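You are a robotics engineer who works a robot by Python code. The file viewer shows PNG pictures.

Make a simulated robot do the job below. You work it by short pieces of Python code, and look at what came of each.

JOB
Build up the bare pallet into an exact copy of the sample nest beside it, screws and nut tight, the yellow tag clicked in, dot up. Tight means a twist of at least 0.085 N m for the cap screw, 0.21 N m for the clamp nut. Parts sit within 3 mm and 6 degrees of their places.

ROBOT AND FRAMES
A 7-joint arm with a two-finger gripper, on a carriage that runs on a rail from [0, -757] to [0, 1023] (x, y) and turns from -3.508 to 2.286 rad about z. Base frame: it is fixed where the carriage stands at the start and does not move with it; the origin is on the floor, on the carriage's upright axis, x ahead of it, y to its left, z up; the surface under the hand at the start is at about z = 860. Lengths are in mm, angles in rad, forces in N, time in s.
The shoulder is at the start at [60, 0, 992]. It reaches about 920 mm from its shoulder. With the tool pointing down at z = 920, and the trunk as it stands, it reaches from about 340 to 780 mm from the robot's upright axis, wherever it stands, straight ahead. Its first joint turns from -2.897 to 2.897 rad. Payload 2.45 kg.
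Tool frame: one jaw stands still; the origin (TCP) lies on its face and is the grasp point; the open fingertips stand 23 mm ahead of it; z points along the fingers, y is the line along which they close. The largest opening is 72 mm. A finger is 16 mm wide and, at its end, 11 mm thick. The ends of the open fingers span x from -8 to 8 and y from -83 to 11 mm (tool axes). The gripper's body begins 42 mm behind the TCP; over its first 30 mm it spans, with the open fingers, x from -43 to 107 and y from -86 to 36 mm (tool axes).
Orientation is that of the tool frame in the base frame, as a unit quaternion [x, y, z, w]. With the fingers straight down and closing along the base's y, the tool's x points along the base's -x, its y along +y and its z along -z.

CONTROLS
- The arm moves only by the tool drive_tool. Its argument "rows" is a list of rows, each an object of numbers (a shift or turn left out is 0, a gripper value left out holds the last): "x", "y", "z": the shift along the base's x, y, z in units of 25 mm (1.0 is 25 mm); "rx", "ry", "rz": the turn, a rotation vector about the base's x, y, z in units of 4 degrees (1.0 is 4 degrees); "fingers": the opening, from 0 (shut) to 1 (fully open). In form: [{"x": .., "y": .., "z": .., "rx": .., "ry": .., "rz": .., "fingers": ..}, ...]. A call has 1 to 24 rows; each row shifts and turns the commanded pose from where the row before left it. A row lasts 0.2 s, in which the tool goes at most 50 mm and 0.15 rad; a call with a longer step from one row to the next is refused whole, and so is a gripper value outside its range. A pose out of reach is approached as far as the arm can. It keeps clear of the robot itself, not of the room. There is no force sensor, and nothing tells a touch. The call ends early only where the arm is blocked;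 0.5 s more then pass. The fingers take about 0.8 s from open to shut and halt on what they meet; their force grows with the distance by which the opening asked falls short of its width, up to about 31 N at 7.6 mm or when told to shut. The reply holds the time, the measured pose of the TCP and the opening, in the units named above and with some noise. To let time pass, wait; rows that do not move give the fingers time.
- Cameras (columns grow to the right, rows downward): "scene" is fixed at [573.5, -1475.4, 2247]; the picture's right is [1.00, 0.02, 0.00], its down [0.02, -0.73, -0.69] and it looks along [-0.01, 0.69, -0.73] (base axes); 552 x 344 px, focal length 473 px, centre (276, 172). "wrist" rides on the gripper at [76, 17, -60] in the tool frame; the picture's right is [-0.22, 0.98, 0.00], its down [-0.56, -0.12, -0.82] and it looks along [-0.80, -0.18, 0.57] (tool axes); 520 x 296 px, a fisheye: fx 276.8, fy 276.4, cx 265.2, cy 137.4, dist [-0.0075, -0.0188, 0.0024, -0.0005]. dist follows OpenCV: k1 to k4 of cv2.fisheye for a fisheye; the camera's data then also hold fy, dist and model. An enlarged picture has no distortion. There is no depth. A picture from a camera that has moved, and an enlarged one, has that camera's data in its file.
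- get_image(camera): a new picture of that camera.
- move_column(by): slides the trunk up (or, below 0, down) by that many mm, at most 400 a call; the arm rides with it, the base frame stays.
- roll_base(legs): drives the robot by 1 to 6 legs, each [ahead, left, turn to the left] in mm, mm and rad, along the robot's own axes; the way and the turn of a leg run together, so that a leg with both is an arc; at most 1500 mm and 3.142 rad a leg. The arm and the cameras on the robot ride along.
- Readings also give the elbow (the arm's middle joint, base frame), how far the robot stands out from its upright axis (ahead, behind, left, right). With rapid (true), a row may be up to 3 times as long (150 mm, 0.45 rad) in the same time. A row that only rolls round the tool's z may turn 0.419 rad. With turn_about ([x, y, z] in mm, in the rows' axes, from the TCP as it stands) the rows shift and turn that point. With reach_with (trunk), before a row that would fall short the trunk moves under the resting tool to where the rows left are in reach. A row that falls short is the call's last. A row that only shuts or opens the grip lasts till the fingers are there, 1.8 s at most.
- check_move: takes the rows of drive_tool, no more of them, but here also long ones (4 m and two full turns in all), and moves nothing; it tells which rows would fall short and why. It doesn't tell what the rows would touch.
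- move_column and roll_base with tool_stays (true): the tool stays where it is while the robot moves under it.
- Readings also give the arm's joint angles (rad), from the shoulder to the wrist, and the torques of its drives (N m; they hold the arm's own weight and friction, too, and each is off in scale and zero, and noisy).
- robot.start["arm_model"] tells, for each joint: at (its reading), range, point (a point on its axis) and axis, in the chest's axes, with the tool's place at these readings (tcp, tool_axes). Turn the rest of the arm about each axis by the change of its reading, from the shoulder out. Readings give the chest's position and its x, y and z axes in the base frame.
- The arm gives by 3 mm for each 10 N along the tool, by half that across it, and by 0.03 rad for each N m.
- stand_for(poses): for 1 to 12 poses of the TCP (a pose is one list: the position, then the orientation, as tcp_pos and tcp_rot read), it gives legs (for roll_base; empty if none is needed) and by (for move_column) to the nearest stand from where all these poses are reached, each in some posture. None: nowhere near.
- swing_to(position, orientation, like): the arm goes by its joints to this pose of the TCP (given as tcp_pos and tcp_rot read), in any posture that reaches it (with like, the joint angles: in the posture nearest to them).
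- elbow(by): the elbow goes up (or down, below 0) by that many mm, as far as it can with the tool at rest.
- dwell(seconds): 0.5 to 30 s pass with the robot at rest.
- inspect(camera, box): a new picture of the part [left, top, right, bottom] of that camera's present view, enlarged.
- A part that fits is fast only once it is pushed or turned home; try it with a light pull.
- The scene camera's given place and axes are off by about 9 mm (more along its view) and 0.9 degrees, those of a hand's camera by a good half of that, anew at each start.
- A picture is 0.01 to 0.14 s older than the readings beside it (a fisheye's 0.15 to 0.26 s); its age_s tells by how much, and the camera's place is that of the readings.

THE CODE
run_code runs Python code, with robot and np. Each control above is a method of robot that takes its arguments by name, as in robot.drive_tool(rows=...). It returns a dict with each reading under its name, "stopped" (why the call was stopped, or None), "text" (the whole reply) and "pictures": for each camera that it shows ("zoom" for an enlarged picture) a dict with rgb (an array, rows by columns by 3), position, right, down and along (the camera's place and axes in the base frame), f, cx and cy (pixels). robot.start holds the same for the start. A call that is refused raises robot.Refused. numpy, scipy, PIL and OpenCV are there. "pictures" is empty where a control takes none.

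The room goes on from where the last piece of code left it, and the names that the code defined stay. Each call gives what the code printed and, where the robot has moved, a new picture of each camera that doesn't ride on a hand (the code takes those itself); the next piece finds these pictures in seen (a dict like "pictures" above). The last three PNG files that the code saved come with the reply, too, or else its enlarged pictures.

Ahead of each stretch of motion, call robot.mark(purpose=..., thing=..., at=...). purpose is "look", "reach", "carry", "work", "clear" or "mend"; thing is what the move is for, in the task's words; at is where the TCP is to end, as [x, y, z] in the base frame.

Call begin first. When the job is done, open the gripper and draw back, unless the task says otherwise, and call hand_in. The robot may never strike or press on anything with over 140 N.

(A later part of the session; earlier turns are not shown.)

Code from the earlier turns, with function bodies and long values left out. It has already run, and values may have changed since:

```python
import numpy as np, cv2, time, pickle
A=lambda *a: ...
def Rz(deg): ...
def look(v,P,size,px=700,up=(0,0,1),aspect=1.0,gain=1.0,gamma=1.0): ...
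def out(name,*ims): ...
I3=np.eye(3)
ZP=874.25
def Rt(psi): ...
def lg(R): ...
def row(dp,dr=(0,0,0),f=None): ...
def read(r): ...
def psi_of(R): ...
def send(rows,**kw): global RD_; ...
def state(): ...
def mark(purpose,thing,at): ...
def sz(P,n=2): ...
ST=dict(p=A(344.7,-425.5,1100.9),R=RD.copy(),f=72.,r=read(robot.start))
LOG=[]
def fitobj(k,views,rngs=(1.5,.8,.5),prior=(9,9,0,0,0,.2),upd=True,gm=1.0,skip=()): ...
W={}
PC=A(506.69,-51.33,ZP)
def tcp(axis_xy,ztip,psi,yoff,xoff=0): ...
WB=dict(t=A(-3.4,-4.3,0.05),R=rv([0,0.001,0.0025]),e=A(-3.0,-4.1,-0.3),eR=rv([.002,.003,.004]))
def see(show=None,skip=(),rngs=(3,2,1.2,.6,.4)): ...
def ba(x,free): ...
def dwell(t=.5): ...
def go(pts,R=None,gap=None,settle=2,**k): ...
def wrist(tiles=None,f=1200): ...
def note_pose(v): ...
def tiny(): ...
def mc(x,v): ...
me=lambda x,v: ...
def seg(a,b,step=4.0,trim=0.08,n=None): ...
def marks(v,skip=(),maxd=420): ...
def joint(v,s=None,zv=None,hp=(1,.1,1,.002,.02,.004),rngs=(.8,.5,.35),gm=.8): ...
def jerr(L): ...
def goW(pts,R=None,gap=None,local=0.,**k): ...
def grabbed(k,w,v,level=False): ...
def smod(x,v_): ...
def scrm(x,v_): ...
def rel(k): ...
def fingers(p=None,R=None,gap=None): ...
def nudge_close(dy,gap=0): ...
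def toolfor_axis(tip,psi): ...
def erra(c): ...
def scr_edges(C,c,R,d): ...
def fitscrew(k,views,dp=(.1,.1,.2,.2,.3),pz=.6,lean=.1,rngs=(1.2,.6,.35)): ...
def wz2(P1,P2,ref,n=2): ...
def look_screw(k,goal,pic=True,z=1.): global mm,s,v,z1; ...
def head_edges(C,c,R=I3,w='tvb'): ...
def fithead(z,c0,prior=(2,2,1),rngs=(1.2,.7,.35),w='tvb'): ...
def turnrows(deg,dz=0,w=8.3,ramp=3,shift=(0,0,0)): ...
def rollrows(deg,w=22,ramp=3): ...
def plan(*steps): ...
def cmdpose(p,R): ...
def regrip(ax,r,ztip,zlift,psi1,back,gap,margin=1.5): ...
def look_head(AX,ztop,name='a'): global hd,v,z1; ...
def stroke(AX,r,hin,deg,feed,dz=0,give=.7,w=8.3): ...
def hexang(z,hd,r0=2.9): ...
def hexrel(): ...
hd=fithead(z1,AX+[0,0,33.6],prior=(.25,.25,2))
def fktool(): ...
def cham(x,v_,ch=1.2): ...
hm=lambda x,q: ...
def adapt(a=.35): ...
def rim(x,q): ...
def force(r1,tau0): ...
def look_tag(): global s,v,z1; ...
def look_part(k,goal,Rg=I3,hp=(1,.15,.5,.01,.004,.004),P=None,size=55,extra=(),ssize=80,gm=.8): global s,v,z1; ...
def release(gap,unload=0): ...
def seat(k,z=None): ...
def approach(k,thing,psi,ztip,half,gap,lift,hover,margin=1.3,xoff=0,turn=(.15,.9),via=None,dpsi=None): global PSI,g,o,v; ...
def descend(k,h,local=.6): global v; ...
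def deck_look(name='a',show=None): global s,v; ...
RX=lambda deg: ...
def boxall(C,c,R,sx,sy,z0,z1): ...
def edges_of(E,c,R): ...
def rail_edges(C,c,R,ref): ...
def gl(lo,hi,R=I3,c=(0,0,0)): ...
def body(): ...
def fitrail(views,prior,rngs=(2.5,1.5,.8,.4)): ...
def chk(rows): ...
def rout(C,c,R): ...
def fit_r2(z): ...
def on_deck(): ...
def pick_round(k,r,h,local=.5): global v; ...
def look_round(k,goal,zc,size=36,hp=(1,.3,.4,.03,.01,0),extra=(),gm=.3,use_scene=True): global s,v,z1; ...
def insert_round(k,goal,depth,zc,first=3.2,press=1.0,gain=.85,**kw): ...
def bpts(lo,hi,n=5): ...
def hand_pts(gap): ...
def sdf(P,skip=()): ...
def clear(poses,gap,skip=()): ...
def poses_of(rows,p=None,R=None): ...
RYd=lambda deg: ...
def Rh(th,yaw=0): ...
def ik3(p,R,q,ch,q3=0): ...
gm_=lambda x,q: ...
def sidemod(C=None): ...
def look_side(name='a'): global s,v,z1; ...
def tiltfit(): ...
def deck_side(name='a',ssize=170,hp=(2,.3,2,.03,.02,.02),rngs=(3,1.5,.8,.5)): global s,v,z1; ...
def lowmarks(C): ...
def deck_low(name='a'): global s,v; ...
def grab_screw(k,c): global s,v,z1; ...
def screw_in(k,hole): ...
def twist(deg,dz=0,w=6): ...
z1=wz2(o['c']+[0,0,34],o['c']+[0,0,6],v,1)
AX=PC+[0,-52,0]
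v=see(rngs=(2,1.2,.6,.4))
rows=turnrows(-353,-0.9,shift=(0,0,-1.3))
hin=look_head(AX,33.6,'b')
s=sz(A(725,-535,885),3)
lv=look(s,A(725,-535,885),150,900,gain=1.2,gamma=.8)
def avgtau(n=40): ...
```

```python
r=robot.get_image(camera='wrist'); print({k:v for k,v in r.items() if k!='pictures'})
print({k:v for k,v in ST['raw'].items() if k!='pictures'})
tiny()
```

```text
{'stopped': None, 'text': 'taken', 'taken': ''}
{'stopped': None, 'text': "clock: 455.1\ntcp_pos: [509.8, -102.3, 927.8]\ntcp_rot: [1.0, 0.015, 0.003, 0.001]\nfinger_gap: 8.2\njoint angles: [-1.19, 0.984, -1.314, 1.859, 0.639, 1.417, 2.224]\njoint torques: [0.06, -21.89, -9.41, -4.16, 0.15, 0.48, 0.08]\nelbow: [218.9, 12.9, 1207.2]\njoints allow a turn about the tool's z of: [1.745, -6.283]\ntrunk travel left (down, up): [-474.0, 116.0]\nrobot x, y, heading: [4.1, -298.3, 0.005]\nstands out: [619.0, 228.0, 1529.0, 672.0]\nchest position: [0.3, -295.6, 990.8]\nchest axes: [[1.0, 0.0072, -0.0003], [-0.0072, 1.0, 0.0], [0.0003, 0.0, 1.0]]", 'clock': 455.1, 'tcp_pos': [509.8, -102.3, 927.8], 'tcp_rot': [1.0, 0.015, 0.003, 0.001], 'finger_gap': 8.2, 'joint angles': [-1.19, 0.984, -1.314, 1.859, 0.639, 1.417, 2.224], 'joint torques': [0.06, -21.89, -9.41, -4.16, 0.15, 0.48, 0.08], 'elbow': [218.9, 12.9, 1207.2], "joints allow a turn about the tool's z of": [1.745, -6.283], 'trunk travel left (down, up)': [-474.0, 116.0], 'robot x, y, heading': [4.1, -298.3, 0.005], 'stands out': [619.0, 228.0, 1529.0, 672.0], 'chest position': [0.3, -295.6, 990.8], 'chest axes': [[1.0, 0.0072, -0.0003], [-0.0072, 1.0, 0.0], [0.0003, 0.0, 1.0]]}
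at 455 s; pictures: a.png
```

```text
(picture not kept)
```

```python
T7=np.array([l['tau'][6] for l in LOG]); Q7=np.array([l['q'][6] for l in LOG]); TT=np.array([l['t'] for l in LOG]); G=np.array([l['gap'] for l in LOG])
dq=np.r_[0,np.diff(Q7)]
print(len(T7),T7.mean().round(3),T7.std().round(3))
for nm,m in (('cw',dq>.3),('ccw',dq<-.3),('still',abs(dq)<.05)): print(nm,m.sum(),T7[m].mean().round(3),T7[m].std().round(3))
from PIL import Image,ImageDraw
im=Image.new('RGB',(1200,400),'white'); d=ImageDraw.Draw(im)
for yv in (-.1,0,.1,.2): d.line([(0,250-yv*700),(1200,250-yv*700)],fill='gray'); d.text((0,240-yv*700),str(yv),fill='black')
for tt in range(0,460,20): d.text((tt*2.55+20,385),str(tt),fill='black')
for a,b,c_,g_ in zip(TT,T7,dq,G):
    col='red' if c_>.3 else 'blue' if c_<-.3 else 'black'; X=a*2.55+20; Y=250-b*700; d.ellipse([X-2,Y-2,X+2,Y+2],fill=col)
im.save('a.png')
```

```text
190 0.06 0.057
cw 36 0.063 0.052
ccw 28 0.08 0.058
still 118 0.053 0.058
at 455 s; pictures: a.png
```

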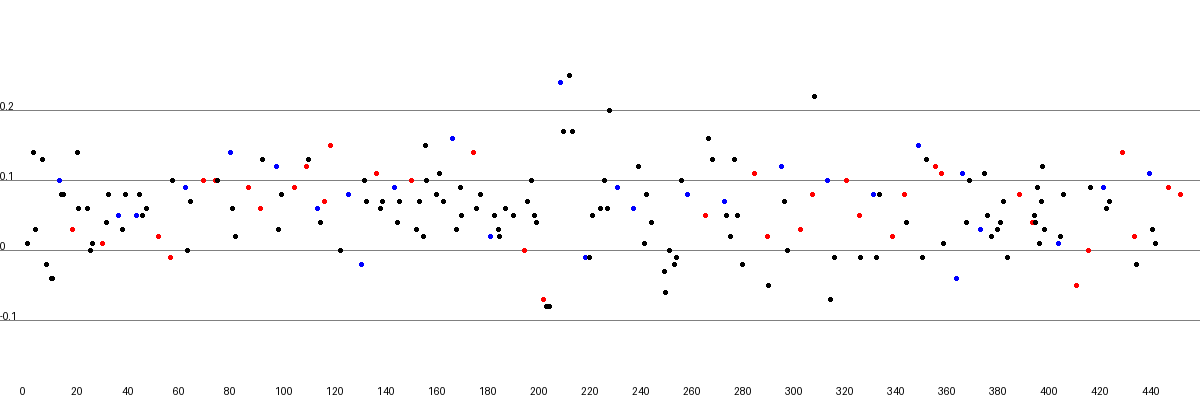

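```python
mark('work','third cap screw: tighten',tcp(AX,ZP+29.5,-235,4.2))
def topview(z,hd,size=13,px=260):
    g_=np.linspace(-size/2,size/2,px); X,Y=np.meshgrid(g_,-g_); P=np.stack([hd[0]+X,hd[1]+Y,np.full_like(X,hd[2])],-1).reshape(-1,3)
    uv=z.proj(P).reshape(px,px,2).astype(np.float32)
    import cv2
    im=cv2.remap(z.img,uv[...,0],uv[...,1],cv2.INTER_CUBIC); return (255*np.clip(im/255*2.2,0,1)**.6).astype(np.uint8)
TV=[topview(z1,hd)]
twist(45,dz=.1,w=6)
hin=look_head(AX,33.5,'b'); hexrel(); TV.append(topview(z1,hd))
def slow(n,step=.6):
    T=[]; h=A(hin[0],-4.2,hin[2])
    for i in range(n):
        send([row([0,0,0],[0,0,-np.radians(step)])],turn_about=(ST['R']@h).tolist()); T.append(ST['r']['tau'][6])
    T=np.array(T); print('  tau7',T,'mean-zero %.3f'%(T.mean()-.058),'t',ST['r']['t']); return T
print(ST['r']['t']); T1=slow(14)
hin=look_head(AX,33.5,'b'); hexrel(); TV.append(topview(z1,hd))
out('a',*TV)
```

```text
t 458.2 cmd [ 508.09 -102.1   919.35] psi 137.07 | read-cmd [-1.49  0.8   6.45] [-0.003  0.004 -0.004] gap 8.2 q [-1.23  1.15 -1.5   1.86  0.68  1.66  2.82] tau [  0.81 -23.82 -12.36  -4.82   0.24   0.04   0.09]
  n [606] of [647] med 1.08
  located; shift [ 0.1   0.52 -1.22] [-0.004 -0.001 -0.   ]
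  tool [ 503.93 -106.41  926.45] psi 136.92 tilt [-0.003  0.003] | -cmd [-4.16 -4.32  7.1 ] [-0.004  0.002 -0.003] | -fk [ 0.19  0.32 -1.49] [-0.004 -0.001 -0.   ]
  n [12] of [52] med 0.53
  head top - axis [-0.13  0.   33.85] in hand [-0.18 -4.14 21.33] tips 29.2
  hex world 23.1, against tool 6.2 (strength 3.0)
458.2
  tau7 [0.1  0.07 0.21 0.21 0.23 0.18 0.14 0.16 0.12 0.09 0.11 0.11 0.02 0.1 ] mean-zero 0.074 t 464.9
  n [539] of [600] med 1.09
  located; shift [ 0.51  1.14 -0.78] [-0.003 -0.004  0.006]
  tool [ 503.35 -106.12  926.91] psi 129.24 tilt [-0.002 -0.   ] | -cmd [-4.3  -4.45  7.56] [-0.003 -0.001  0.01 ] | -fk [ 0.31  0.81 -1.07] [-0.003 -0.004  0.006]
  n [11] of [52] med 0.41
  head top - axis [-0.18 -0.02 33.91] in hand [-0.18 -4.23 21.74] tips 29.66
  hex world 18.7, against tool 9.5 (strength 3.1)
at 465 s; pictures: scene, b.png, a.png
```

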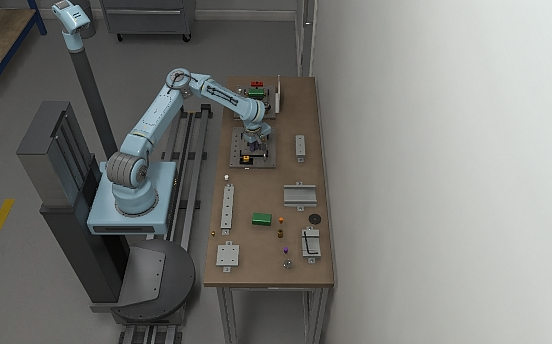

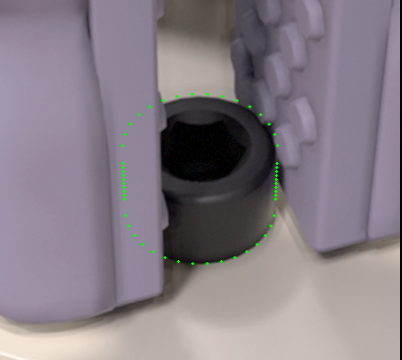

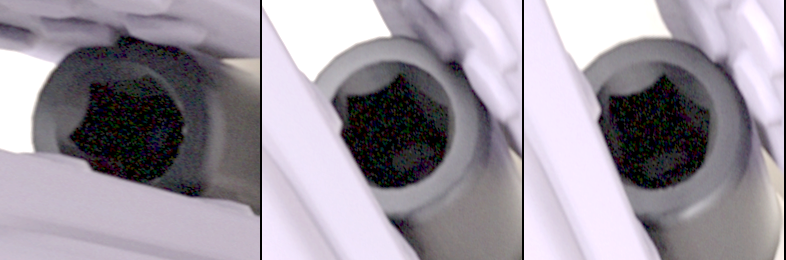

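```python
WB['e']=A(-4.1,-3.9,7.6)
regrip(AX,4.9,ZP+29.9,ZP+42,-70,161,14,margin=1.6)
hin=look_head(AX,33.6,'b'); hexrel(); TV=[topview(z1,hd)]
out('a',*TV)
```

```text
t 465.5 cmd [ 507.65 -101.67  919.35] psi 128.67 | read-cmd [-1.15 -0.93  9.15] [-0.004  0.002 -0.005] gap 13.7 q [-1.23  1.28 -1.63  1.86  0.68  1.87  2.82] tau [  0.47 -22.89 -10.5   -2.87   0.37   0.16   0.07]
19 rows t 470.5 cmd [516.9  -97.21 919.55] psi -69.93 | read-cmd [ 0.2  -0.29  7.15] [ 0.    -0.004 -0.005] gap 13.7 q [-1.06  0.78 -0.99  1.83  0.47  1.15  0.65] tau [  0.95 -20.04  -6.18  -4.97  -0.01  -0.03  -0.03]
  n [454] of [466] med 1.1
  located; shift [-0.27  0.87  0.02] [-0.001 -0.003  0.   ]
  tool [ 513.22 -100.64  928.36] psi -70.22 tilt [ 0.004 -0.006] | -cmd [-3.68 -3.44  8.81] [ 0.003 -0.005 -0.005] | -fk [-0.07  0.83  0.1 ] [-0.001 -0.003  0.   ]
  n [34] of [52] med 1.0
  head top - axis [ 0.1  -0.09 33.33] in hand [-0.47 -7.16 23.72] tips 31.11
  hex world 18.1, against tool 28.3 (strength 3.4)
at 471 s; pictures: scene, b.png, a.png
```

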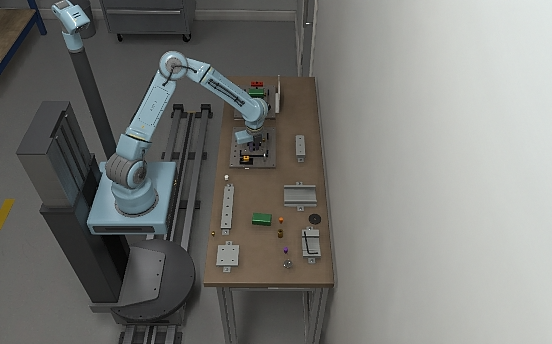

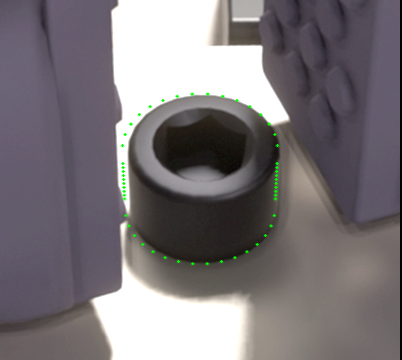

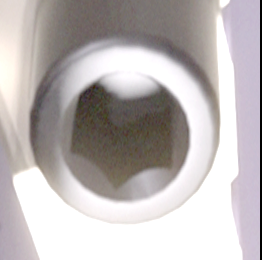

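```python
stroke(AX,4.9,hin,20,0.0,dz=-1.5,w=6)
hin=look_head(AX,33.5,'b'); hexrel(); TV.append(topview(z1,hd))
twist(20)
hin=look_head(AX,33.5,'b'); hexrel(); TV.append(topview(z1,hd))
out('a',*TV)
```

```text
closed: [-2.35 -0.36 -1.5 ] t 471.7 cmd [514.54 -97.57 918.05] psi -69.93 | read-cmd [-0.84 -0.63  8.75] [ 0.002  0.002 -0.008] gap 9.0 q [-1.06  0.78 -0.99  1.83  0.47  1.15  0.65] tau [  0.49 -20.96  -6.49  -5.67   0.03   0.08   0.08]
t 473.7 cmd [514.96 -98.96 918.05] psi -89.93 | read-cmd [-0.46  1.06  8.25] [ 0.003 -0.001 -0.007] gap 8.4 q [-1.1   0.83 -1.08  1.84  0.53  1.21  0.92] tau [  1.66 -21.15  -6.41  -3.64  -0.25   0.51  -0.03]
  n [262] of [284] med 0.93
  located; shift [-0.09  1.29 -0.25] [ 0.001 -0.001  0.005]
  tool [ 510.68 -102.58  926.18] psi -90.13 tilt [ 0.004 -0.003] | -cmd [-4.27 -3.62  8.13] [ 0.004 -0.001 -0.004] | -fk [ 0.3   1.25 -0.34] [ 0.001 -0.001  0.005]
  n [12] of [52] med 0.51
  head top - axis [-0.02 -0.06 33.39] in hand [-0.92 -4.07 21.52] tips 28.93
  hex world 20.8, against tool 51.0 (strength 1.5)
t 475.4 cmd [ 515.02 -100.44  918.05] psi -109.93 | read-cmd [-1.12 -0.16  7.15] [-0.001  0.003 -0.009] gap 8.4 q [-1.14  0.89 -1.18  1.84  0.58  1.3   1.17] tau [  1.33 -20.55  -7.82  -5.11   0.23   0.01   0.24]
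  n [290] of [322] med 1.05
  located; shift [-0.56  1.01  0.2 ] [-0.001 -0.009  0.007]
  tool [ 510.35 -104.8   926.24] psi -109.93 tilt [-0.    -0.006] | -cmd [-4.67 -4.35  8.19] [ 0.    -0.005 -0.   ] | -fk [ 0.39  0.68 -0.17] [-0.001 -0.009  0.007]
  n [12] of [52] med 1.7
  head top - axis [-0.21  0.2  33.48] in hand [ 0.21 -4.33 21.49] tips 28.99
  hex world 22.0, against tool 11.9 (strength 3.6)
at 475 s; pictures: scene, b.png, a.png
```

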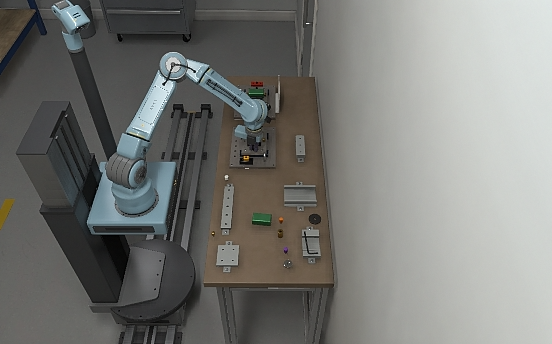

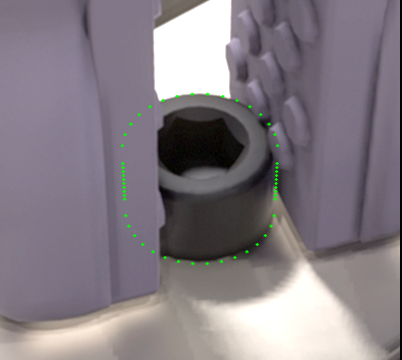

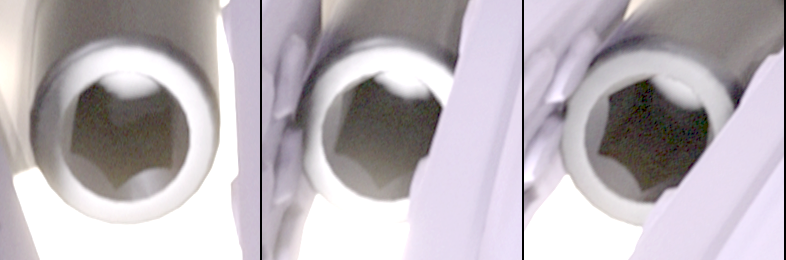

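```python
def boost(deg,dl=4.5,w=5):
    """press the fixed jaw on the head by dl, twist about the part's axis"""
    t0=ST['r']['tau'].copy(); n=ST['R']@A(0,-1,0)
    send([row(n*dl/3+[0,0,.1])]*3+[row([0,0,0])]); print('  side load',force(ST['r'],t0).round(1),'along',n.round(2),'tau7',ST['r']['tau'][6])
    h=A(hin[0],-4.2+dl,hin[2]); send(turnrows(-deg,0,w=w)+[row([0,0,0])]*2,turn_about=(ST['R']@h).tolist()); state()
boost(35)
hin=look_head(AX,33.5,'b'); hexrel(); TV.append(topview(z1,hd))
out('a',*TV)
```

```text
side load [-16.7   2.4   1.5] along [-0.94  0.34 -0.  ] tau7 0.15
t 478.6 cmd [510.8  -98.67 918.34] psi -144.93 | read-cmd [ 2.1  -3.63  8.16] [-0.007 -0.012 -0.007] gap 8.6 q [-1.2   1.   -1.33  1.85  0.65  1.43  1.64] tau [ -4.48 -21.71  -5.05  -4.12   0.77   2.11   0.08]
  n [652] of [716] med 1.02
  located; shift [ 0.6   0.37 -0.51] [-0.001 -0.004  0.001]
  tool [ 509.   -106.4   926.13] psi -145.16 tilt [-0.009 -0.014] | -cmd [-1.8  -7.73  7.78] [-0.008 -0.013 -0.004] | -fk [ 0.82  0.24 -0.72] [-0.001 -0.004  0.001]
  n [12] of [52] med 0.47
  head top - axis [-0.02  0.15 33.5 ] in hand [-0.22 -4.3  21.31] tips 28.88
  hex world 13.7, against tool 38.8 (strength 4.1)
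at 479 s; pictures: scene, b.png, a.png
```

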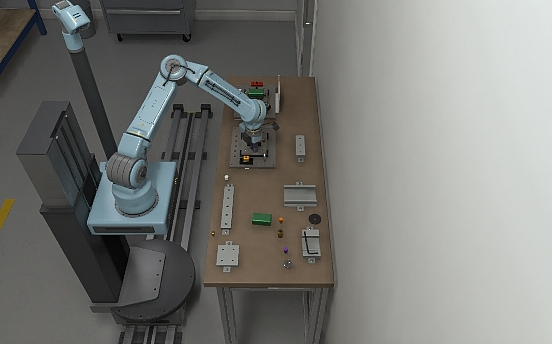

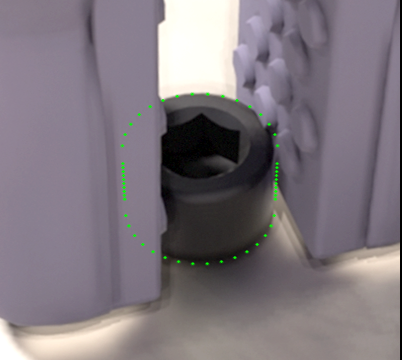

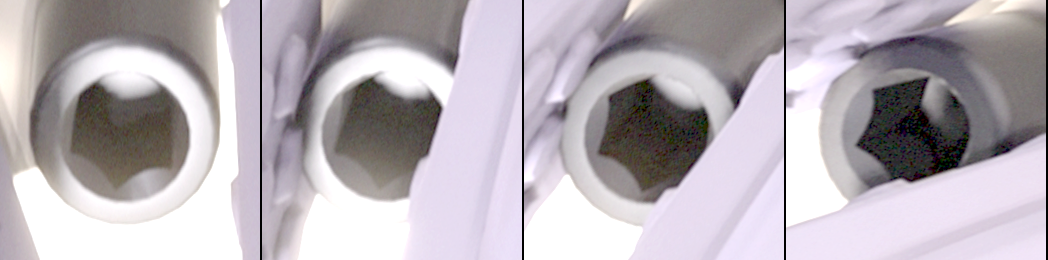

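```python
def boost2(deg,dl0,dl1,w=5,dz=.3):
    n=ST['R']@A(0,-1,0); d=dl1-dl0; k=max(2,int(np.ceil(abs(d)/2)))
    h=A(hin[0],-4.2+dl1,hin[2]); t0=ST['r']['tau'].copy()
    send([row((n*d+[0,0,dz])/k)]*k); print('  added side load',force(ST['r'],t0).round(1))
    ok=send(turnrows(-deg,0,w=w)+[row([0,0,0])]*2,turn_about=(ST['R']@h).tolist()); state(); return ok
boost2(30,4.5,8.5)
hin=look_head(AX,33.5,'b'); hexrel(); TV.append(topview(z1,hd))
out('a',*TV[-3:])
```

```text
added side load [-4.8  6.7  0.8]
t 481.3 cmd [510.65 -94.74 918.64] psi -174.93 | read-cmd [ 1.55 -8.46  7.86] [-0.016 -0.004 -0.009] gap 8.2 q [-1.22  1.12 -1.45  1.85  0.67  1.59  2.05] tau [ -7.82 -23.38  -5.01  -6.68   2.76   3.33   0.19]
  n [781] of [854] med 1.21
  located; shift [ 0.61  0.35 -0.51] [-0.001 -0.003  0.002]
  tool [ 507.99 -106.77  926.74] psi -175.14 tilt [-0.019 -0.007] | -cmd [ -2.66 -12.03   8.1 ] [-0.018 -0.006 -0.004] | -fk [ 0.73  0.12 -0.71] [-0.001 -0.003  0.002]
  n [12] of [52] med 0.64
  head top - axis [ 0.01  0.08 33.55] in hand [-1.1  -4.05 21.85] tips 29.49
  hex world 11.2, against tool 6.3 (strength 1.7)
at 481 s; pictures: scene, b.png, a.png
```

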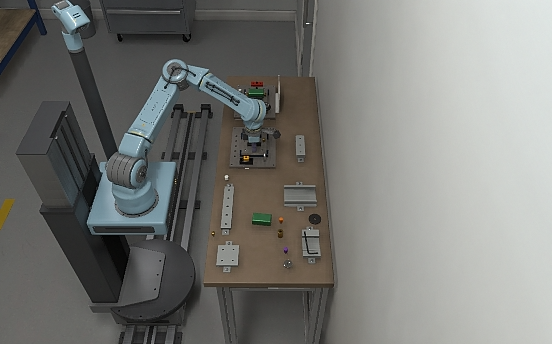

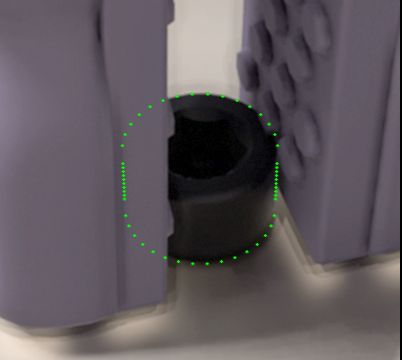

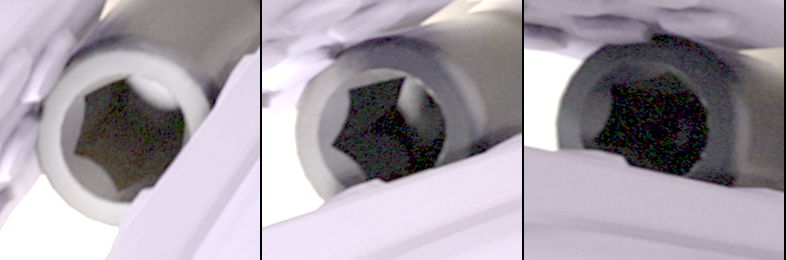

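```python
import cv2
from scipy.optimize import minimize
from scipy.ndimage import map_coordinates,gaussian_filter
def tvavg(n=6):
    L=[]
    for i in range(n):
        z=wz2(hd,hd-[0,0,4],v,1); L.append(topview(z,hd).astype(float))
    return np.mean(L,0).astype(np.uint8)
def hexfit(tv,psi,k=.75,a=2.52,Rc=3.2,draw=True):
    G=gaussian_filter(tv.astype(float).mean(2),1.6); cam=(Rt(psi)@A(76,21,0))[:2]; u=cam/np.linalg.norm(cam); b=np.arctan2(-u[1],-u[0])
    ph=b+np.radians(np.linspace(-75,75,150))
    def curve(t,cx,cy,off=0):
        r=a/np.cos((ph-np.radians(t))%(np.pi/3)-np.pi/6); d=(Rc-r)*k
        X=cx+(r+off)*np.cos(ph)+d*u[0]; Y=cy+(r+off)*np.sin(ph)+d*u[1]; return 129.5+X*20*259/260,129.5-Y*20*259/260
    def sc(t,cx,cy):
        xo,yo=curve(t,cx,cy,.14); xi,yi=curve(t,cx,cy,-.14); o_=map_coordinates(G,[yo,xo],order=1); i_=map_coordinates(G,[yi,xi],order=1)
        return np.mean(np.clip((o_-i_)/(o_+i_+10),-.1,.25))
    best=max((sc(t,cx,cy),t,cx,cy) for t in range(0,60,3) for cx in np.arange(-.5,.51,.1) for cy in np.arange(-.5,.51,.1))
    r=minimize(lambda x:-sc(x[0]*20,x[1],x[2]),[best[1]/20,best[2],best[3]],method='Nelder-Mead',options=dict(xatol=.003,fatol=1e-6,initial_simplex=A(best[1]/20,best[2],best[3])+np.r_[np.zeros((1,3)),np.eye(3)*.08]))
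    t,cx,cy=r.x[0]*20,r.x[1],r.x[2]; im=tv.copy(); X,Y=curve(t,cx,cy)
    for x_,y_ in zip(X[::3],Y[::3]): im[int(round(y_)),int(round(x_))]=(255,0,0)
    return t%60,cx,cy,-r.fun,im
TV[-1]=tvavg(); PS=[-70.2,-90.1,-109.9,-145.2,-175.1]
for k_,a_ in((.6,2.55),(.8,2.55),(1,2.55),(.8,2.62)):
    R_=[hexfit(tv,ps,k=k_,a=a_) for tv,ps in zip(TV,PS)]; print(k_,a_,[np.round(r[:4],2).tolist() for r in R_])
R_=[hexfit(tv,ps,k=.8,a=2.55) for tv,ps in zip(TV,PS)]
out('a',*[cv2.resize(r[4],None,fx=1.4,fy=1.4,interpolation=cv2.INTER_NEAREST) for r in R_])
```

```text
0.6 2.55 [[21.66, -0.25, -0.11, 0.13], [50.05, -0.1, 0.43, 0.1], [19.25, -0.05, -0.26, 0.21], [12.84, -0.23, -0.05, 0.24], [16.87, -0.0, 0.23, 0.22]]
0.8 2.55 [[21.57, -0.24, -0.22, 0.13], [49.97, -0.12, 0.34, 0.1], [18.82, -0.1, -0.36, 0.21], [12.78, -0.32, -0.08, 0.24], [15.45, -0.14, 0.24, 0.22]]
1 2.55 [[21.43, -0.23, -0.33, 0.13], [50.19, -0.15, 0.24, 0.1], [18.65, -0.14, -0.44, 0.21], [11.96, -0.41, -0.13, 0.24], [16.28, -0.24, 0.27, 0.22]]
0.8 2.62 [[11.98, 0.61, 0.14, 0.14], [50.21, -0.12, 0.5, 0.1], [19.44, -0.04, -0.23, 0.21], [13.73, -0.2, -0.1, 0.23], [15.32, 0.07, 0.19, 0.21]]
at 481 s; pictures: a.png
```

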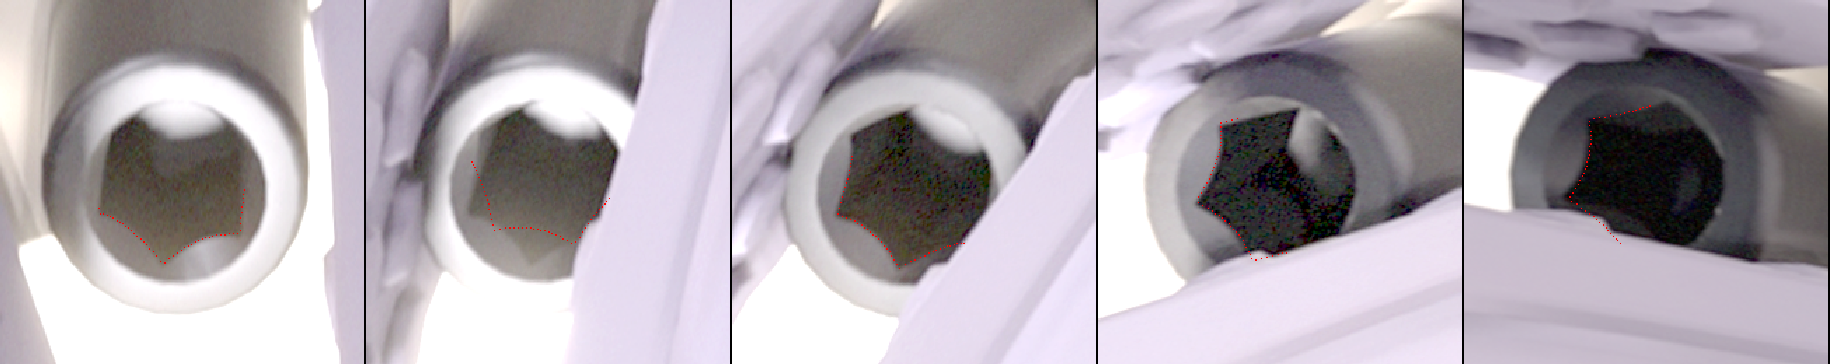

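```python
boost2(42,8.5,10.5,dz=.1)
tL=ST['r']['tau'].copy(); rL=dict(ST['r'])
hin=look_head(AX,33.5,'b'); hexrel(); TV.append(tvavg()); PS.append(psi_of(ST['tool'][1]))
out('a',*[cv2.resize(t_,None,fx=2,fy=2,interpolation=cv2.INTER_CUBIC) for t_ in TV[-3:]])
```

```text
added side load [-1.3  7.1  0.6]
t 484.6 cmd [514.62 -94.74 918.73] psi 143.07 | read-cmd [-4.82 -9.16  7.87] [-0.02   0.011 -0.007] gap 8.4 q [-1.22  1.25 -1.58  1.84  0.67  1.81  2.62] tau [ -5.59 -24.24  -8.91 -10.62   4.98   2.57   0.21]
  n [612] of [652] med 1.15
  located; shift [-1.02 -1.    0.53] [-0.004 -0.005 -0.002]
  tool [ 507.35 -108.48  926.83] psi 142.83 tilt [-0.023  0.008] | -cmd [ -7.27 -13.74   8.1 ] [-0.022  0.008 -0.004] | -fk [-0.63 -1.18  0.04] [-0.004 -0.005 -0.002]
  n [10] of [52] med 0.62
  head top - axis [-0.24 -0.09 33.73] in hand [-3.94 -4.01 21.74] tips 29.58
  hex world 14.1, against tool 51.2 (strength 1.7)
at 485 s; pictures: scene, b.png, a.png
```

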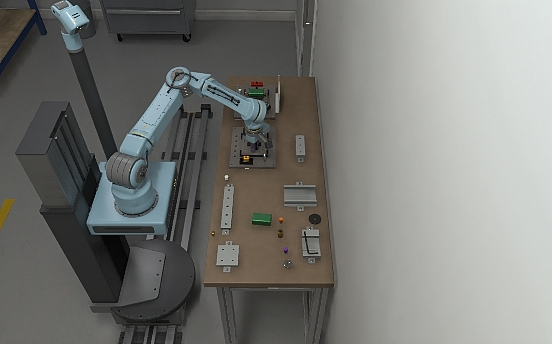

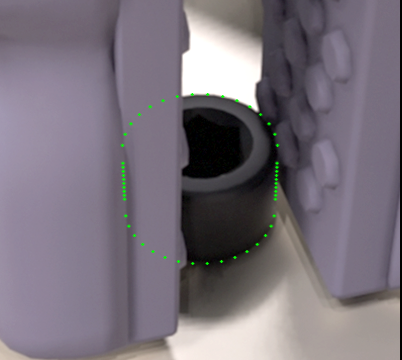

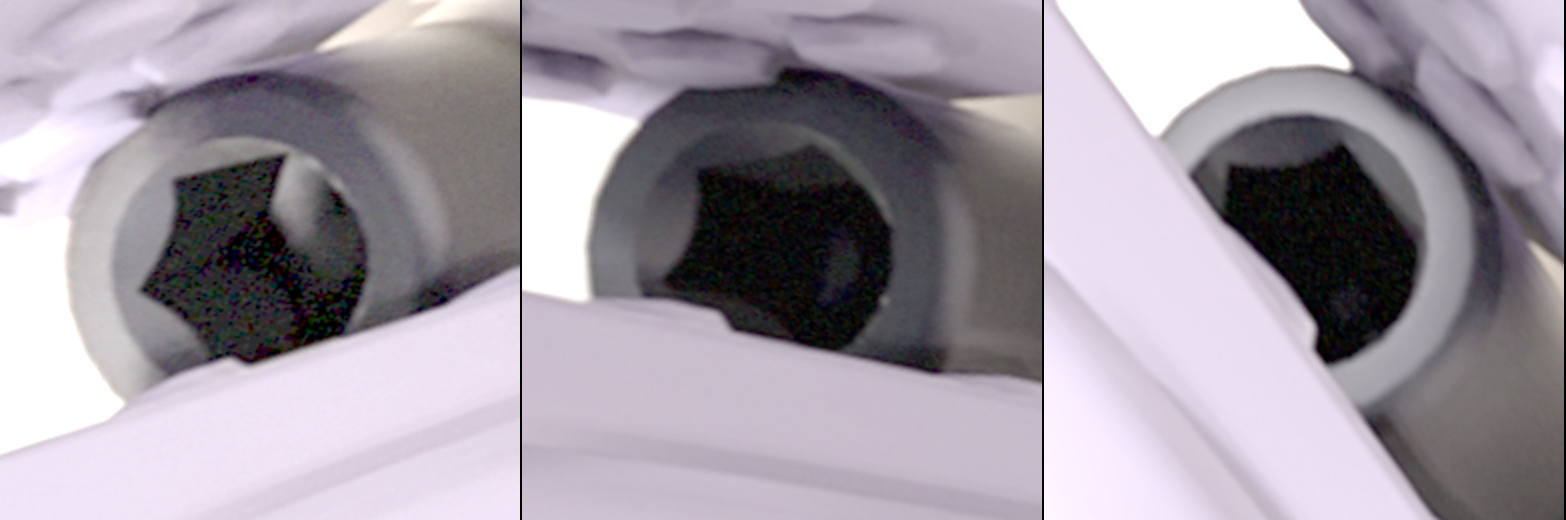

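```python
dev=(ST['tool'][0]-ST['p']-A(-4.1,-3.9,0))*A(1,1,0); print(dev.round(2))
mark('clear','third cap screw',ST['tool'][0]+[0,0,15])
send([row(dev/4)]*4+[row([0,0,0],f=14/72)]); state()
F=force(rL,ST['r']['tau']); print('load was',F.round(1),'in tool',(F@ST['tool'][1]).round(1))
hin=look_head(AX,33.5,'b'); hexrel(); TV.append(tvavg()); PS.append(psi_of(ST['tool'][1]))
out('a',*[cv2.resize(t_,None,fx=2,fy=2,interpolation=cv2.INTER_CUBIC) for t_ in TV[-2:]])
```

```text
[-3.17 -9.84  0.  ]
t 486.0 cmd [ 511.45 -104.58  918.73] psi 143.07 | read-cmd [-1.25 -0.22  7.77] [ 0.002  0.001 -0.009] gap 13.6 q [-1.22  1.24 -1.58  1.86  0.69  1.81  2.61] tau [  0.89 -21.3   -9.56  -2.59   0.23   0.06   0.01]
load was [13.6 20.4  3.6] in tool [ -1.5 -24.4  -4.2]
  n [604] of [639] med 1.2
  located; shift [-0.62  1.61 -0.48] [-0.005 -0.002  0.002]
  tool [ 506.17 -109.32  926.73] psi 142.70 tilt [-0.  0.] | -cmd [-5.28 -4.74  7.99] [ 0.001 -0.    -0.006] | -fk [-0.58  1.27 -0.86] [-0.005 -0.002  0.002]
  n [28] of [52] med 0.37
  head top - axis [-0.22 -0.05 33.66] in hand [-3.36 -4.91 21.82] tips 29.48
  hex world 13.8, against tool 51.1 (strength 1.4)
at 486 s; pictures: scene, b.png, a.png
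```

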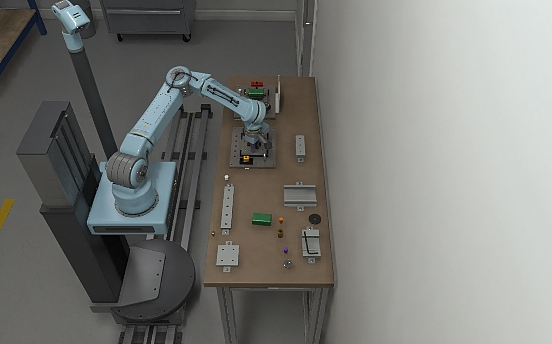

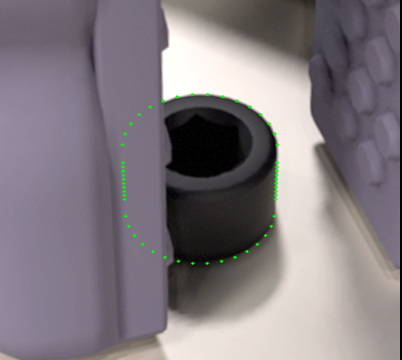

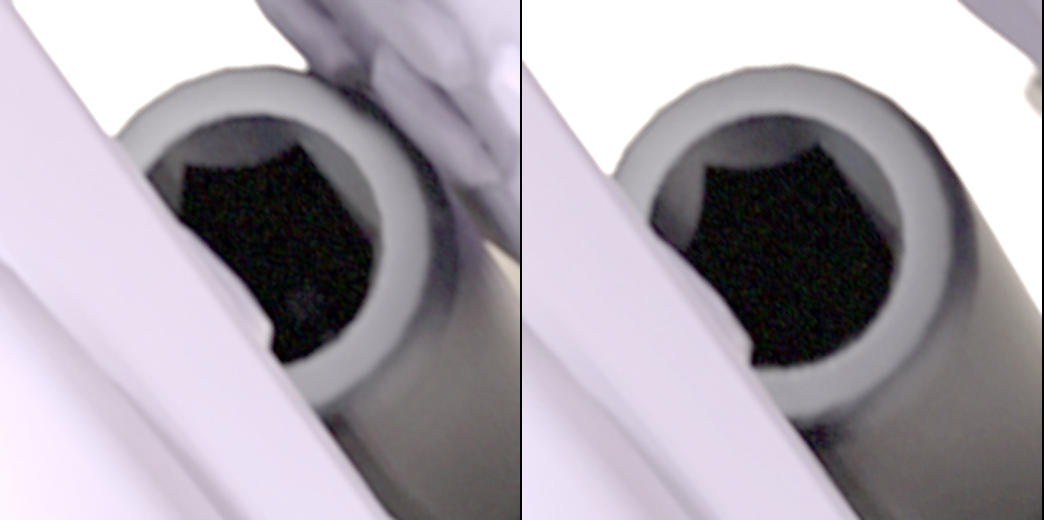

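```python
CC=A(.245,.487,0)
def hardtight(AX,hin,deg=50,Fn=48,mu=.25,dz=0,r=4.2,w=5.5,openat=None):
    """close, load the fixed jaw on the part with Fn (and its drag), twist clockwise, unload"""
    global rL,tF
    p,R=ST['tool']; h=A(np.clip(hin[0],-.3,.8),-r,0); R0=ST['R'].copy()
    e=WB['e']*.5+(p-ST['p'])*.5
    nom=lambda Rr:(AX-e-Rr@h)*A(1,1,0)+[0,0,z0]
    off=lambda Rr:CC*(Rr@A(-mu,-1,0))*Fn
    z0=ST['p'][2]+dz
    send([row(nom(R0)-ST['p']),row([0,0,0]),row([0,0,0],f=0)]); state(); tF=ST['r']['tau'].copy()
    assert ST['r']['gap']>2*r-1.2
    n=int(np.ceil(deg/w))+1; k=np.minimum(np.minimum(np.arange(1,n+1),np.arange(n,0,-1))/2,1); k=np.cumsum(k/k.sum())
    P=[nom(R0)+off(R0)*a for a in (.15,.4,.65,.88,1)]; Rs=[R0]*5
    for a in k: Rr=Rz(-deg*a)@R0; Rs.append(Rr); P.append(nom(Rr)+off(Rr))
    P=[ST['p']]+P; Rs=[R0]+Rs
    ok=send([row(P[i+1]-P[i],lg(Rs[i+1]@Rs[i].T)) for i in range(len(P)-1)]+[row([0,0,0])]); state(); rL=dict(ST['r'])
    ST['off']=off(ST['R']); return ok
def unload(gap=14):
    d=-ST['off']; send([row(d*a) for a in (.15,.25,.25,.23,.12)]+[row([0,0,0],f=gap/72)]); state()
    F=force(rL,ST['r']['tau']); print('  load was, in tool',(F@ST['R']).round(1))
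mark('work','third cap screw: tighten',tcp(AX,ZP+30,-115,4.2))
WB['e']=A(-4.2,-3.8,8.3)
regrip(AX,4.9,ZP+30.0,ZP+42,-65,152,14,margin=1.6)
hin=look_head(AX,33.5,'b'); hexrel(); TV=[tvavg(4)]
out('a',*TV)
```

```text
t 486.3 cmd [ 511.45 -104.58  918.73] psi 143.07 | read-cmd [-1.25 -0.42  7.67] [ 0.004  0.001 -0.009] gap 13.6 q [-1.22  1.24 -1.58  1.86  0.69  1.81  2.61] tau [  0.79 -22.17 -10.15  -2.12   0.21   0.06   0.07]
18 rows t 490.4 cmd [516.78 -96.78 918.95] psi -64.93 | read-cmd [-0.28 -0.22  6.65] [-0.003  0.002 -0.007] gap 13.6 q [-1.03  0.76 -0.94  1.83  0.44  1.12  0.6 ] tau [  0.9  -20.35  -6.06  -5.84  -0.02   0.15   0.04]
  n [515] of [520] med 1.09
  located; shift [-0.48  1.3   0.75] [ 0.    -0.003  0.   ]
  tool [ 512.35 -100.81  926.68] psi -65.17 tilt [-0.002 -0.   ] | -cmd [-4.43 -4.03  7.73] [-0.003  0.001 -0.004] | -fk [-0.31  1.31  0.76] [ 0.    -0.003  0.   ]
  n [32] of [52] med 0.99
  head top - axis [ 0.17 -0.06 33.33] in hand [-0.   -6.06 22.1 ] tips 29.43
  hex world 14.0, against tool 19.2 (strength 3.3)
at 490 s; pictures: scene, b.png, a.png
```

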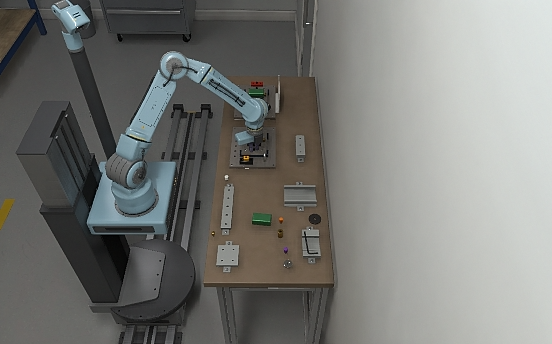

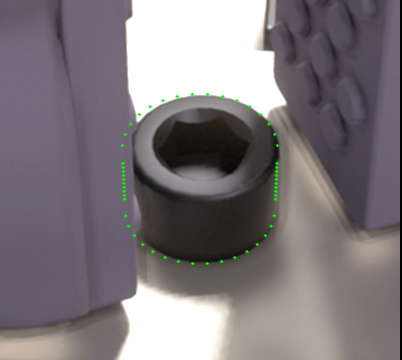

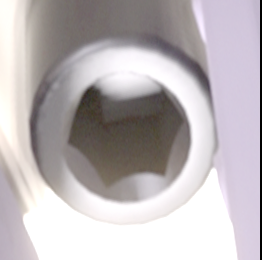

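```python
def hardtight(AX,hin,deg=65,Fn=46,mu=.25,dz=0,r=4.2,w=5.5):
    """close, then twist clockwise while the fixed jaw leans on the part with Fn (and its drag)"""
    global rL,tF
    p,R=ST['tool']; h=A(np.clip(hin[0],-.3,.8),-r,0); R0=ST['R'].copy()
    e=WB['e']*.5+(p-ST['p'])*.5; z0=ST['p'][2]+dz
    nom=lambda Rr:(AX-e-Rr@h)*A(1,1,0)+[0,0,z0]
    off=lambda Rr:CC*(Rr@A(-mu,-1,0))*Fn
    send([row(nom(R0)-ST['p']),row([0,0,0]),row([0,0,0],f=0)]); state(); tF=ST['r']['tau'].copy()
    assert ST['r']['gap']>2*r-1.2
    n=int(np.ceil(deg/w))+2; k=np.minimum(np.minimum(np.arange(1,n+1),np.arange(n,0,-1))/3,1); k=np.cumsum(k/k.sum())
    P=[ST['p']]; Rs=[R0]; ramp=[.1,.28,.48,.68,.86]+[1]*n
    for a,b in zip(k,ramp): Rr=Rz(-deg*a)@R0; Rs.append(Rr); P.append(nom(Rr)+off(Rr)*b)
    ok=send([row(P[i+1]-P[i],lg(Rs[i+1]@Rs[i].T)) for i in range(len(P)-1)]+[row([0,0,0])]); state(); rL=dict(ST['r'])
    ST['off']=off(ST['R']); return ok
print(hardtight(AX,hin,dz=.4))
hin=look_head(AX,33.5,'b'); hexrel(); TV.append(tvavg(4))
out('a',*[cv2.resize(t_,None,fx=2,fy=2,interpolation=cv2.INTER_CUBIC) for t_ in TV[-2:]])
```

```text
t 491.4 cmd [514.81 -97.63 919.35] psi -64.93 | read-cmd [-1.01 -0.57  6.85] [-0.005 -0.001 -0.007] gap 8.6 q [-1.04  0.75 -0.95  1.83  0.44  1.12  0.6 ] tau [ -0.62 -20.61  -5.46  -4.37  -0.16   0.36   0.08]
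t 494.5 cmd [503.78 -92.03 919.35] psi -129.93 | read-cmd [ 7.52 -9.97  9.55] [-0.024 -0.021 -0.   ] gap 7.6 q [-1.2   0.95 -1.27  1.86  0.62  1.33  1.46] tau [-13.63 -22.76   2.66  -3.3    1.98   6.38   0.24]
True
  n [319] of [549] med 0.97
  located; shift [ 0.93  0.46 -0.65] [-0.003  0.002  0.005]
  tool [ 507.06 -105.47  928.18] psi -129.54 tilt [-0.025 -0.023] | -cmd [  3.28 -13.44   8.83] [-0.025 -0.021  0.007] | -fk [ 1.07 -0.03 -0.45] [-0.003  0.002  0.005]
  n [24] of [52] med 1.21
  head top - axis [-0.1   0.15 34.21] in hand [ 1.59 -2.58 22.64] tips 30.93
  hex world 38.1, against tool 47.6 (strength 2.0)
at 495 s; pictures: scene, b.png, a.png
```

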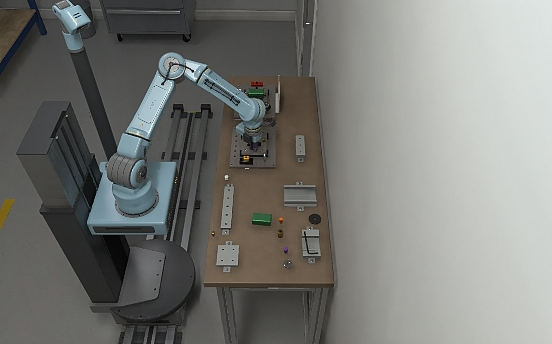

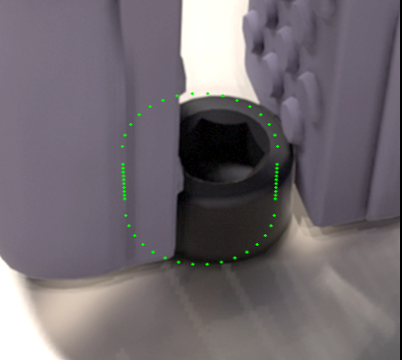

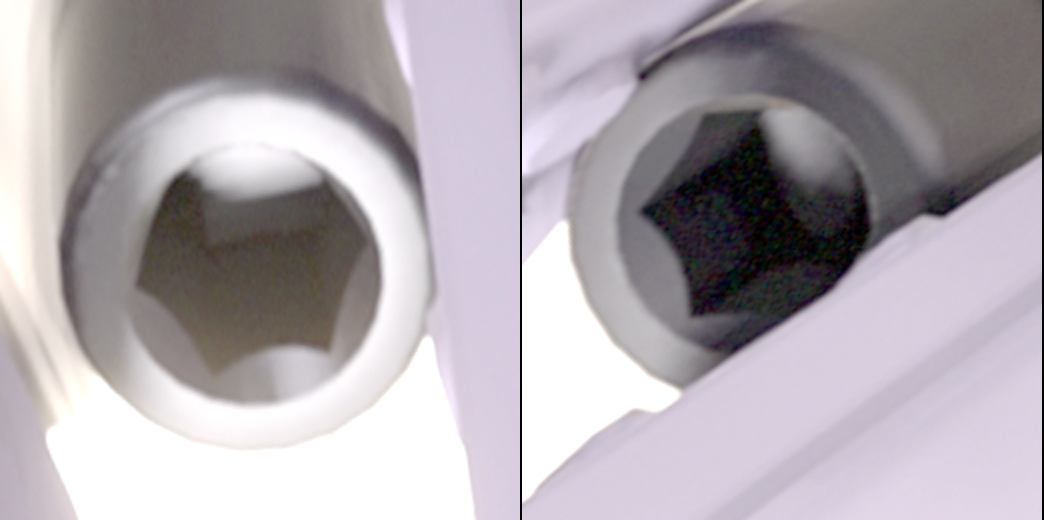

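```python
mark('clear','third cap screw',ST['tool'][0]+[0,0,15])
unload(14)
v=see(show='c'); hin=look_head(AX,33.5,'b'); hexrel(); TV.append(tvavg(4))
s=sz(PC,3)
for k in ['pal','deck','holder','red']: fitobj(k,[s],rngs=(1.5,.8,.4),prior=(3,3,0,0,0,.03),upd=False)
out('a',*[cv2.resize(t_,None,fx=2,fy=2,interpolation=cv2.INTER_CUBIC) for t_ in TV[-1:]])
```

```text
t 496.1 cmd [ 514.23 -102.11  919.35] psi -129.93 | read-cmd [1.77 0.21 6.85] [-0.004  0.001 -0.009] gap 13.9 q [-1.16  0.94 -1.25  1.83  0.6   1.37  1.45] tau [  1.1  -20.84  -8.29  -4.1    0.06   0.31   0.03]
  load was, in tool [  1.4 -34.8  -1.7]
  n [515] of [562] med 0.99
  located; shift [-1.32  2.12 -0.25] [-0.005 -0.006 -0.001]
  tool [ 511.57 -104.78  927.63] psi -130.28 tilt [-0.004 -0.005] | -cmd [-2.66 -2.67  8.28] [-0.003 -0.004 -0.006] | -fk [-0.95  1.88 -0.46] [-0.005 -0.006 -0.001]
  n [514] of [562] med 1.05
  located; shift [-1.24  2.1  -0.28] [-0.004 -0.006 -0.   ]
  tool [ 511.61 -104.79  927.63] psi -130.27 tilt [-0.003 -0.005] | -cmd [-2.62 -2.68  8.28] [-0.003 -0.003 -0.006] | -fk [-0.92  1.87 -0.46] [-0.004 -0.006 -0.   ]
  n [28] of [52] med 0.65
  head top - axis [ 0.07  0.   33.49] in hand [-2.03 -4.77 22.86] tips 30.38
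  hex world 56.5, against tool 6.8 (strength 3.9)
  n [276] of [320] med 0.43
  fit pal moved [-0.05 -0.1   0.  ] [ 0.    0.   -0.04] -> [506.64 -51.43 874.25] yaw 0.00
  n [164] of [354] med 0.32
  fit deck moved [ 0.1  -0.21  0.  ] [ 0.    0.   -0.03] -> [506.59 -50.98 890.25] yaw 0.03
  n [149] of [156] med 0.73
  fit holder moved [ 0.15 -0.52  0.  ] [ 0.    0.   -0.19] -> [ 476.98 -146.85  874.25] yaw 0.28
  n [0] of [156] med 0.0
  fit red moved [0. 0. 0.] [0. 0. 0.] -> [506.87  43.6  874.25] yaw 0.13
at 496 s; pictures: scene, c.png, b.png, a.png
```

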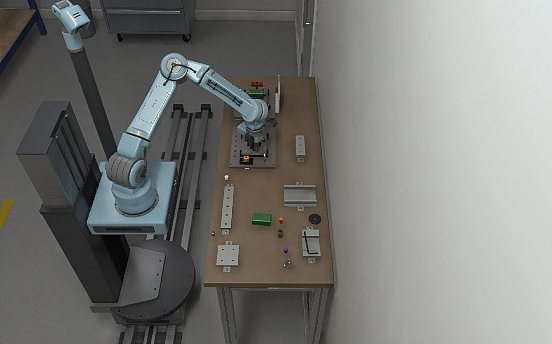

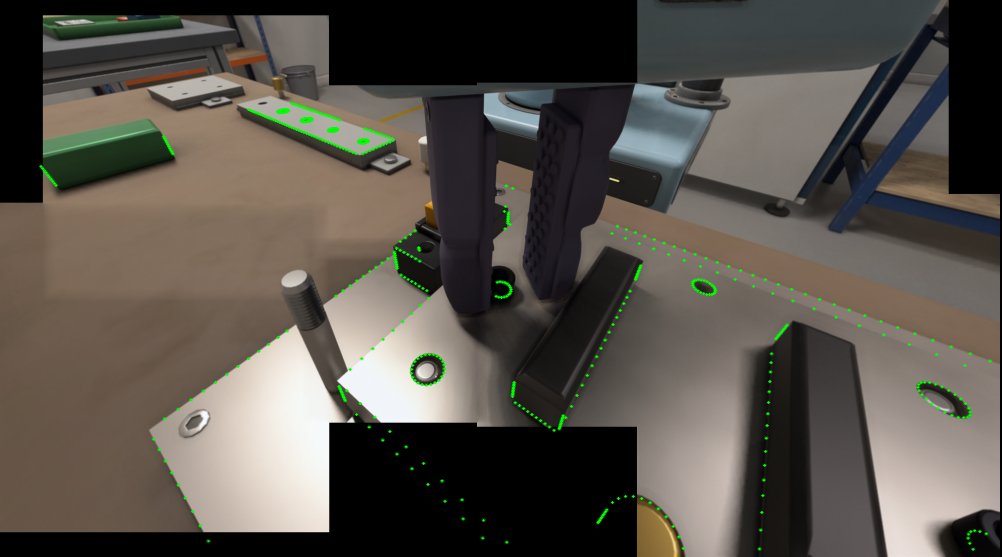

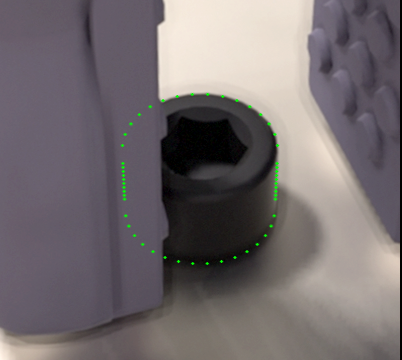

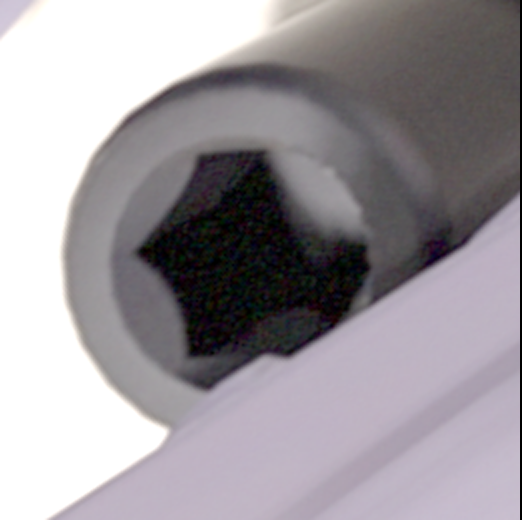

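```python
W['scrA']['c']=A(AX[0],AX[1],ZP-5.2); W['scrA']['R']=I3.copy(); W['scrA']['cyls']=[(0,0,4.95,33.1,38.7,'')]
def to_screw(k,thing,psi=-65,ztip=29.9):
    global AX
    AX=A(*W[k]['c'][:2],ZP); W[k]['cyls']=[]
    g=tcp(AX,ZP+ztip,psi,6.6); p1,R1=ST['tool']; b=R1@A(0,1.0,0); zt=ZP+50+23
    mark('reach',thing,g)
    goW([p1+b+[0,0,3],[p1[0]+b[0],p1[1]+b[1],zt],[g[0],g[1],zt],g+[0,0,6.5]],Rt(psi),gap=15,rad=9,turn=(.15,.85),acc=5)
    v=see(rngs=(2,1.2,.6,.4)); adapt(.5); print('  screw in tool',((AX+[0,0,33.5]-ST['tool'][0])@ST['tool'][1]).round(2))
    goW([g],Rt(psi),local=.7,v=4,acc=2,settle=3)
    hin=look_head(AX,33.5,'b'); hexrel(); return hin
WB['e']=A(-3.7,-3.6,8.1)
hin=to_screw('scrB','second cap screw'); TV=[tvavg(4)]
out('a',*[cv2.resize(t_,None,fx=2,fy=2,interpolation=cv2.INTER_CUBIC) for t_ in TV[-1:]])
```

```text
15 rows; t 499.6 cmd [516.37   7.06 925.55] psi -64.93 | read-cmd [-2.17  0.74  7.95] [-0.001 -0.003 -0.006] gap 14.5 q [-1.14  0.83 -0.92  1.63  0.4   1.25  0.8 ] tau [  1.54 -22.12  -6.26  -5.52   0.04   0.05   0.09]
  n [631] of [728] med 0.89
  located; shift [-0.68  1.11 -0.29] [-0.    -0.001 -0.   ]
  tool [511.21   3.7  933.69] psi -65.17 tilt [ 0.002 -0.003] | -cmd [-5.16 -3.36  8.14] [ 0.003 -0.004 -0.004] | -fk [-0.66  1.09 -0.26] [-0.    -0.001 -0.   ]
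  e [-4.43 -3.48  8.12] [ 0.001 -0.003 -0.003] t [-3.99 -5.15  0.07]
  screw in tool [-0.88 -5.46 25.92]
4 rows; t 501.1 cmd [517.61   6.85 919.01] psi -64.78 | read-cmd [-1.41 -1.35  8.89] [ 0.002  0.004 -0.008] gap 14.5 q [-1.13  0.84 -0.92  1.62  0.4   1.25  0.79] tau [  1.01 -23.35  -6.14  -5.52  -0.04   0.12   0.01]
  n [645] of [739] med 0.92
  located; shift [-0.11  0.97 -0.83] [-0.001 -0.002  0.002]
  tool [513.73   2.6  926.93] psi -65.21 tilt [0.002 0.007] | -cmd [-3.88 -4.25  7.91] [ 0.004  0.004 -0.008] | -fk [ 0.19  0.96 -0.77] [-0.001 -0.002  0.002]
  n [36] of [52] med 0.78
  head top - axis [ 0.16 -0.12 33.21] in hand [ 0.93 -6.98 22.51] tips 29.68
  hex world 35.5, against tool 40.7 (strength 2.7)
at 501 s; pictures: scene, b.png, a.png
```

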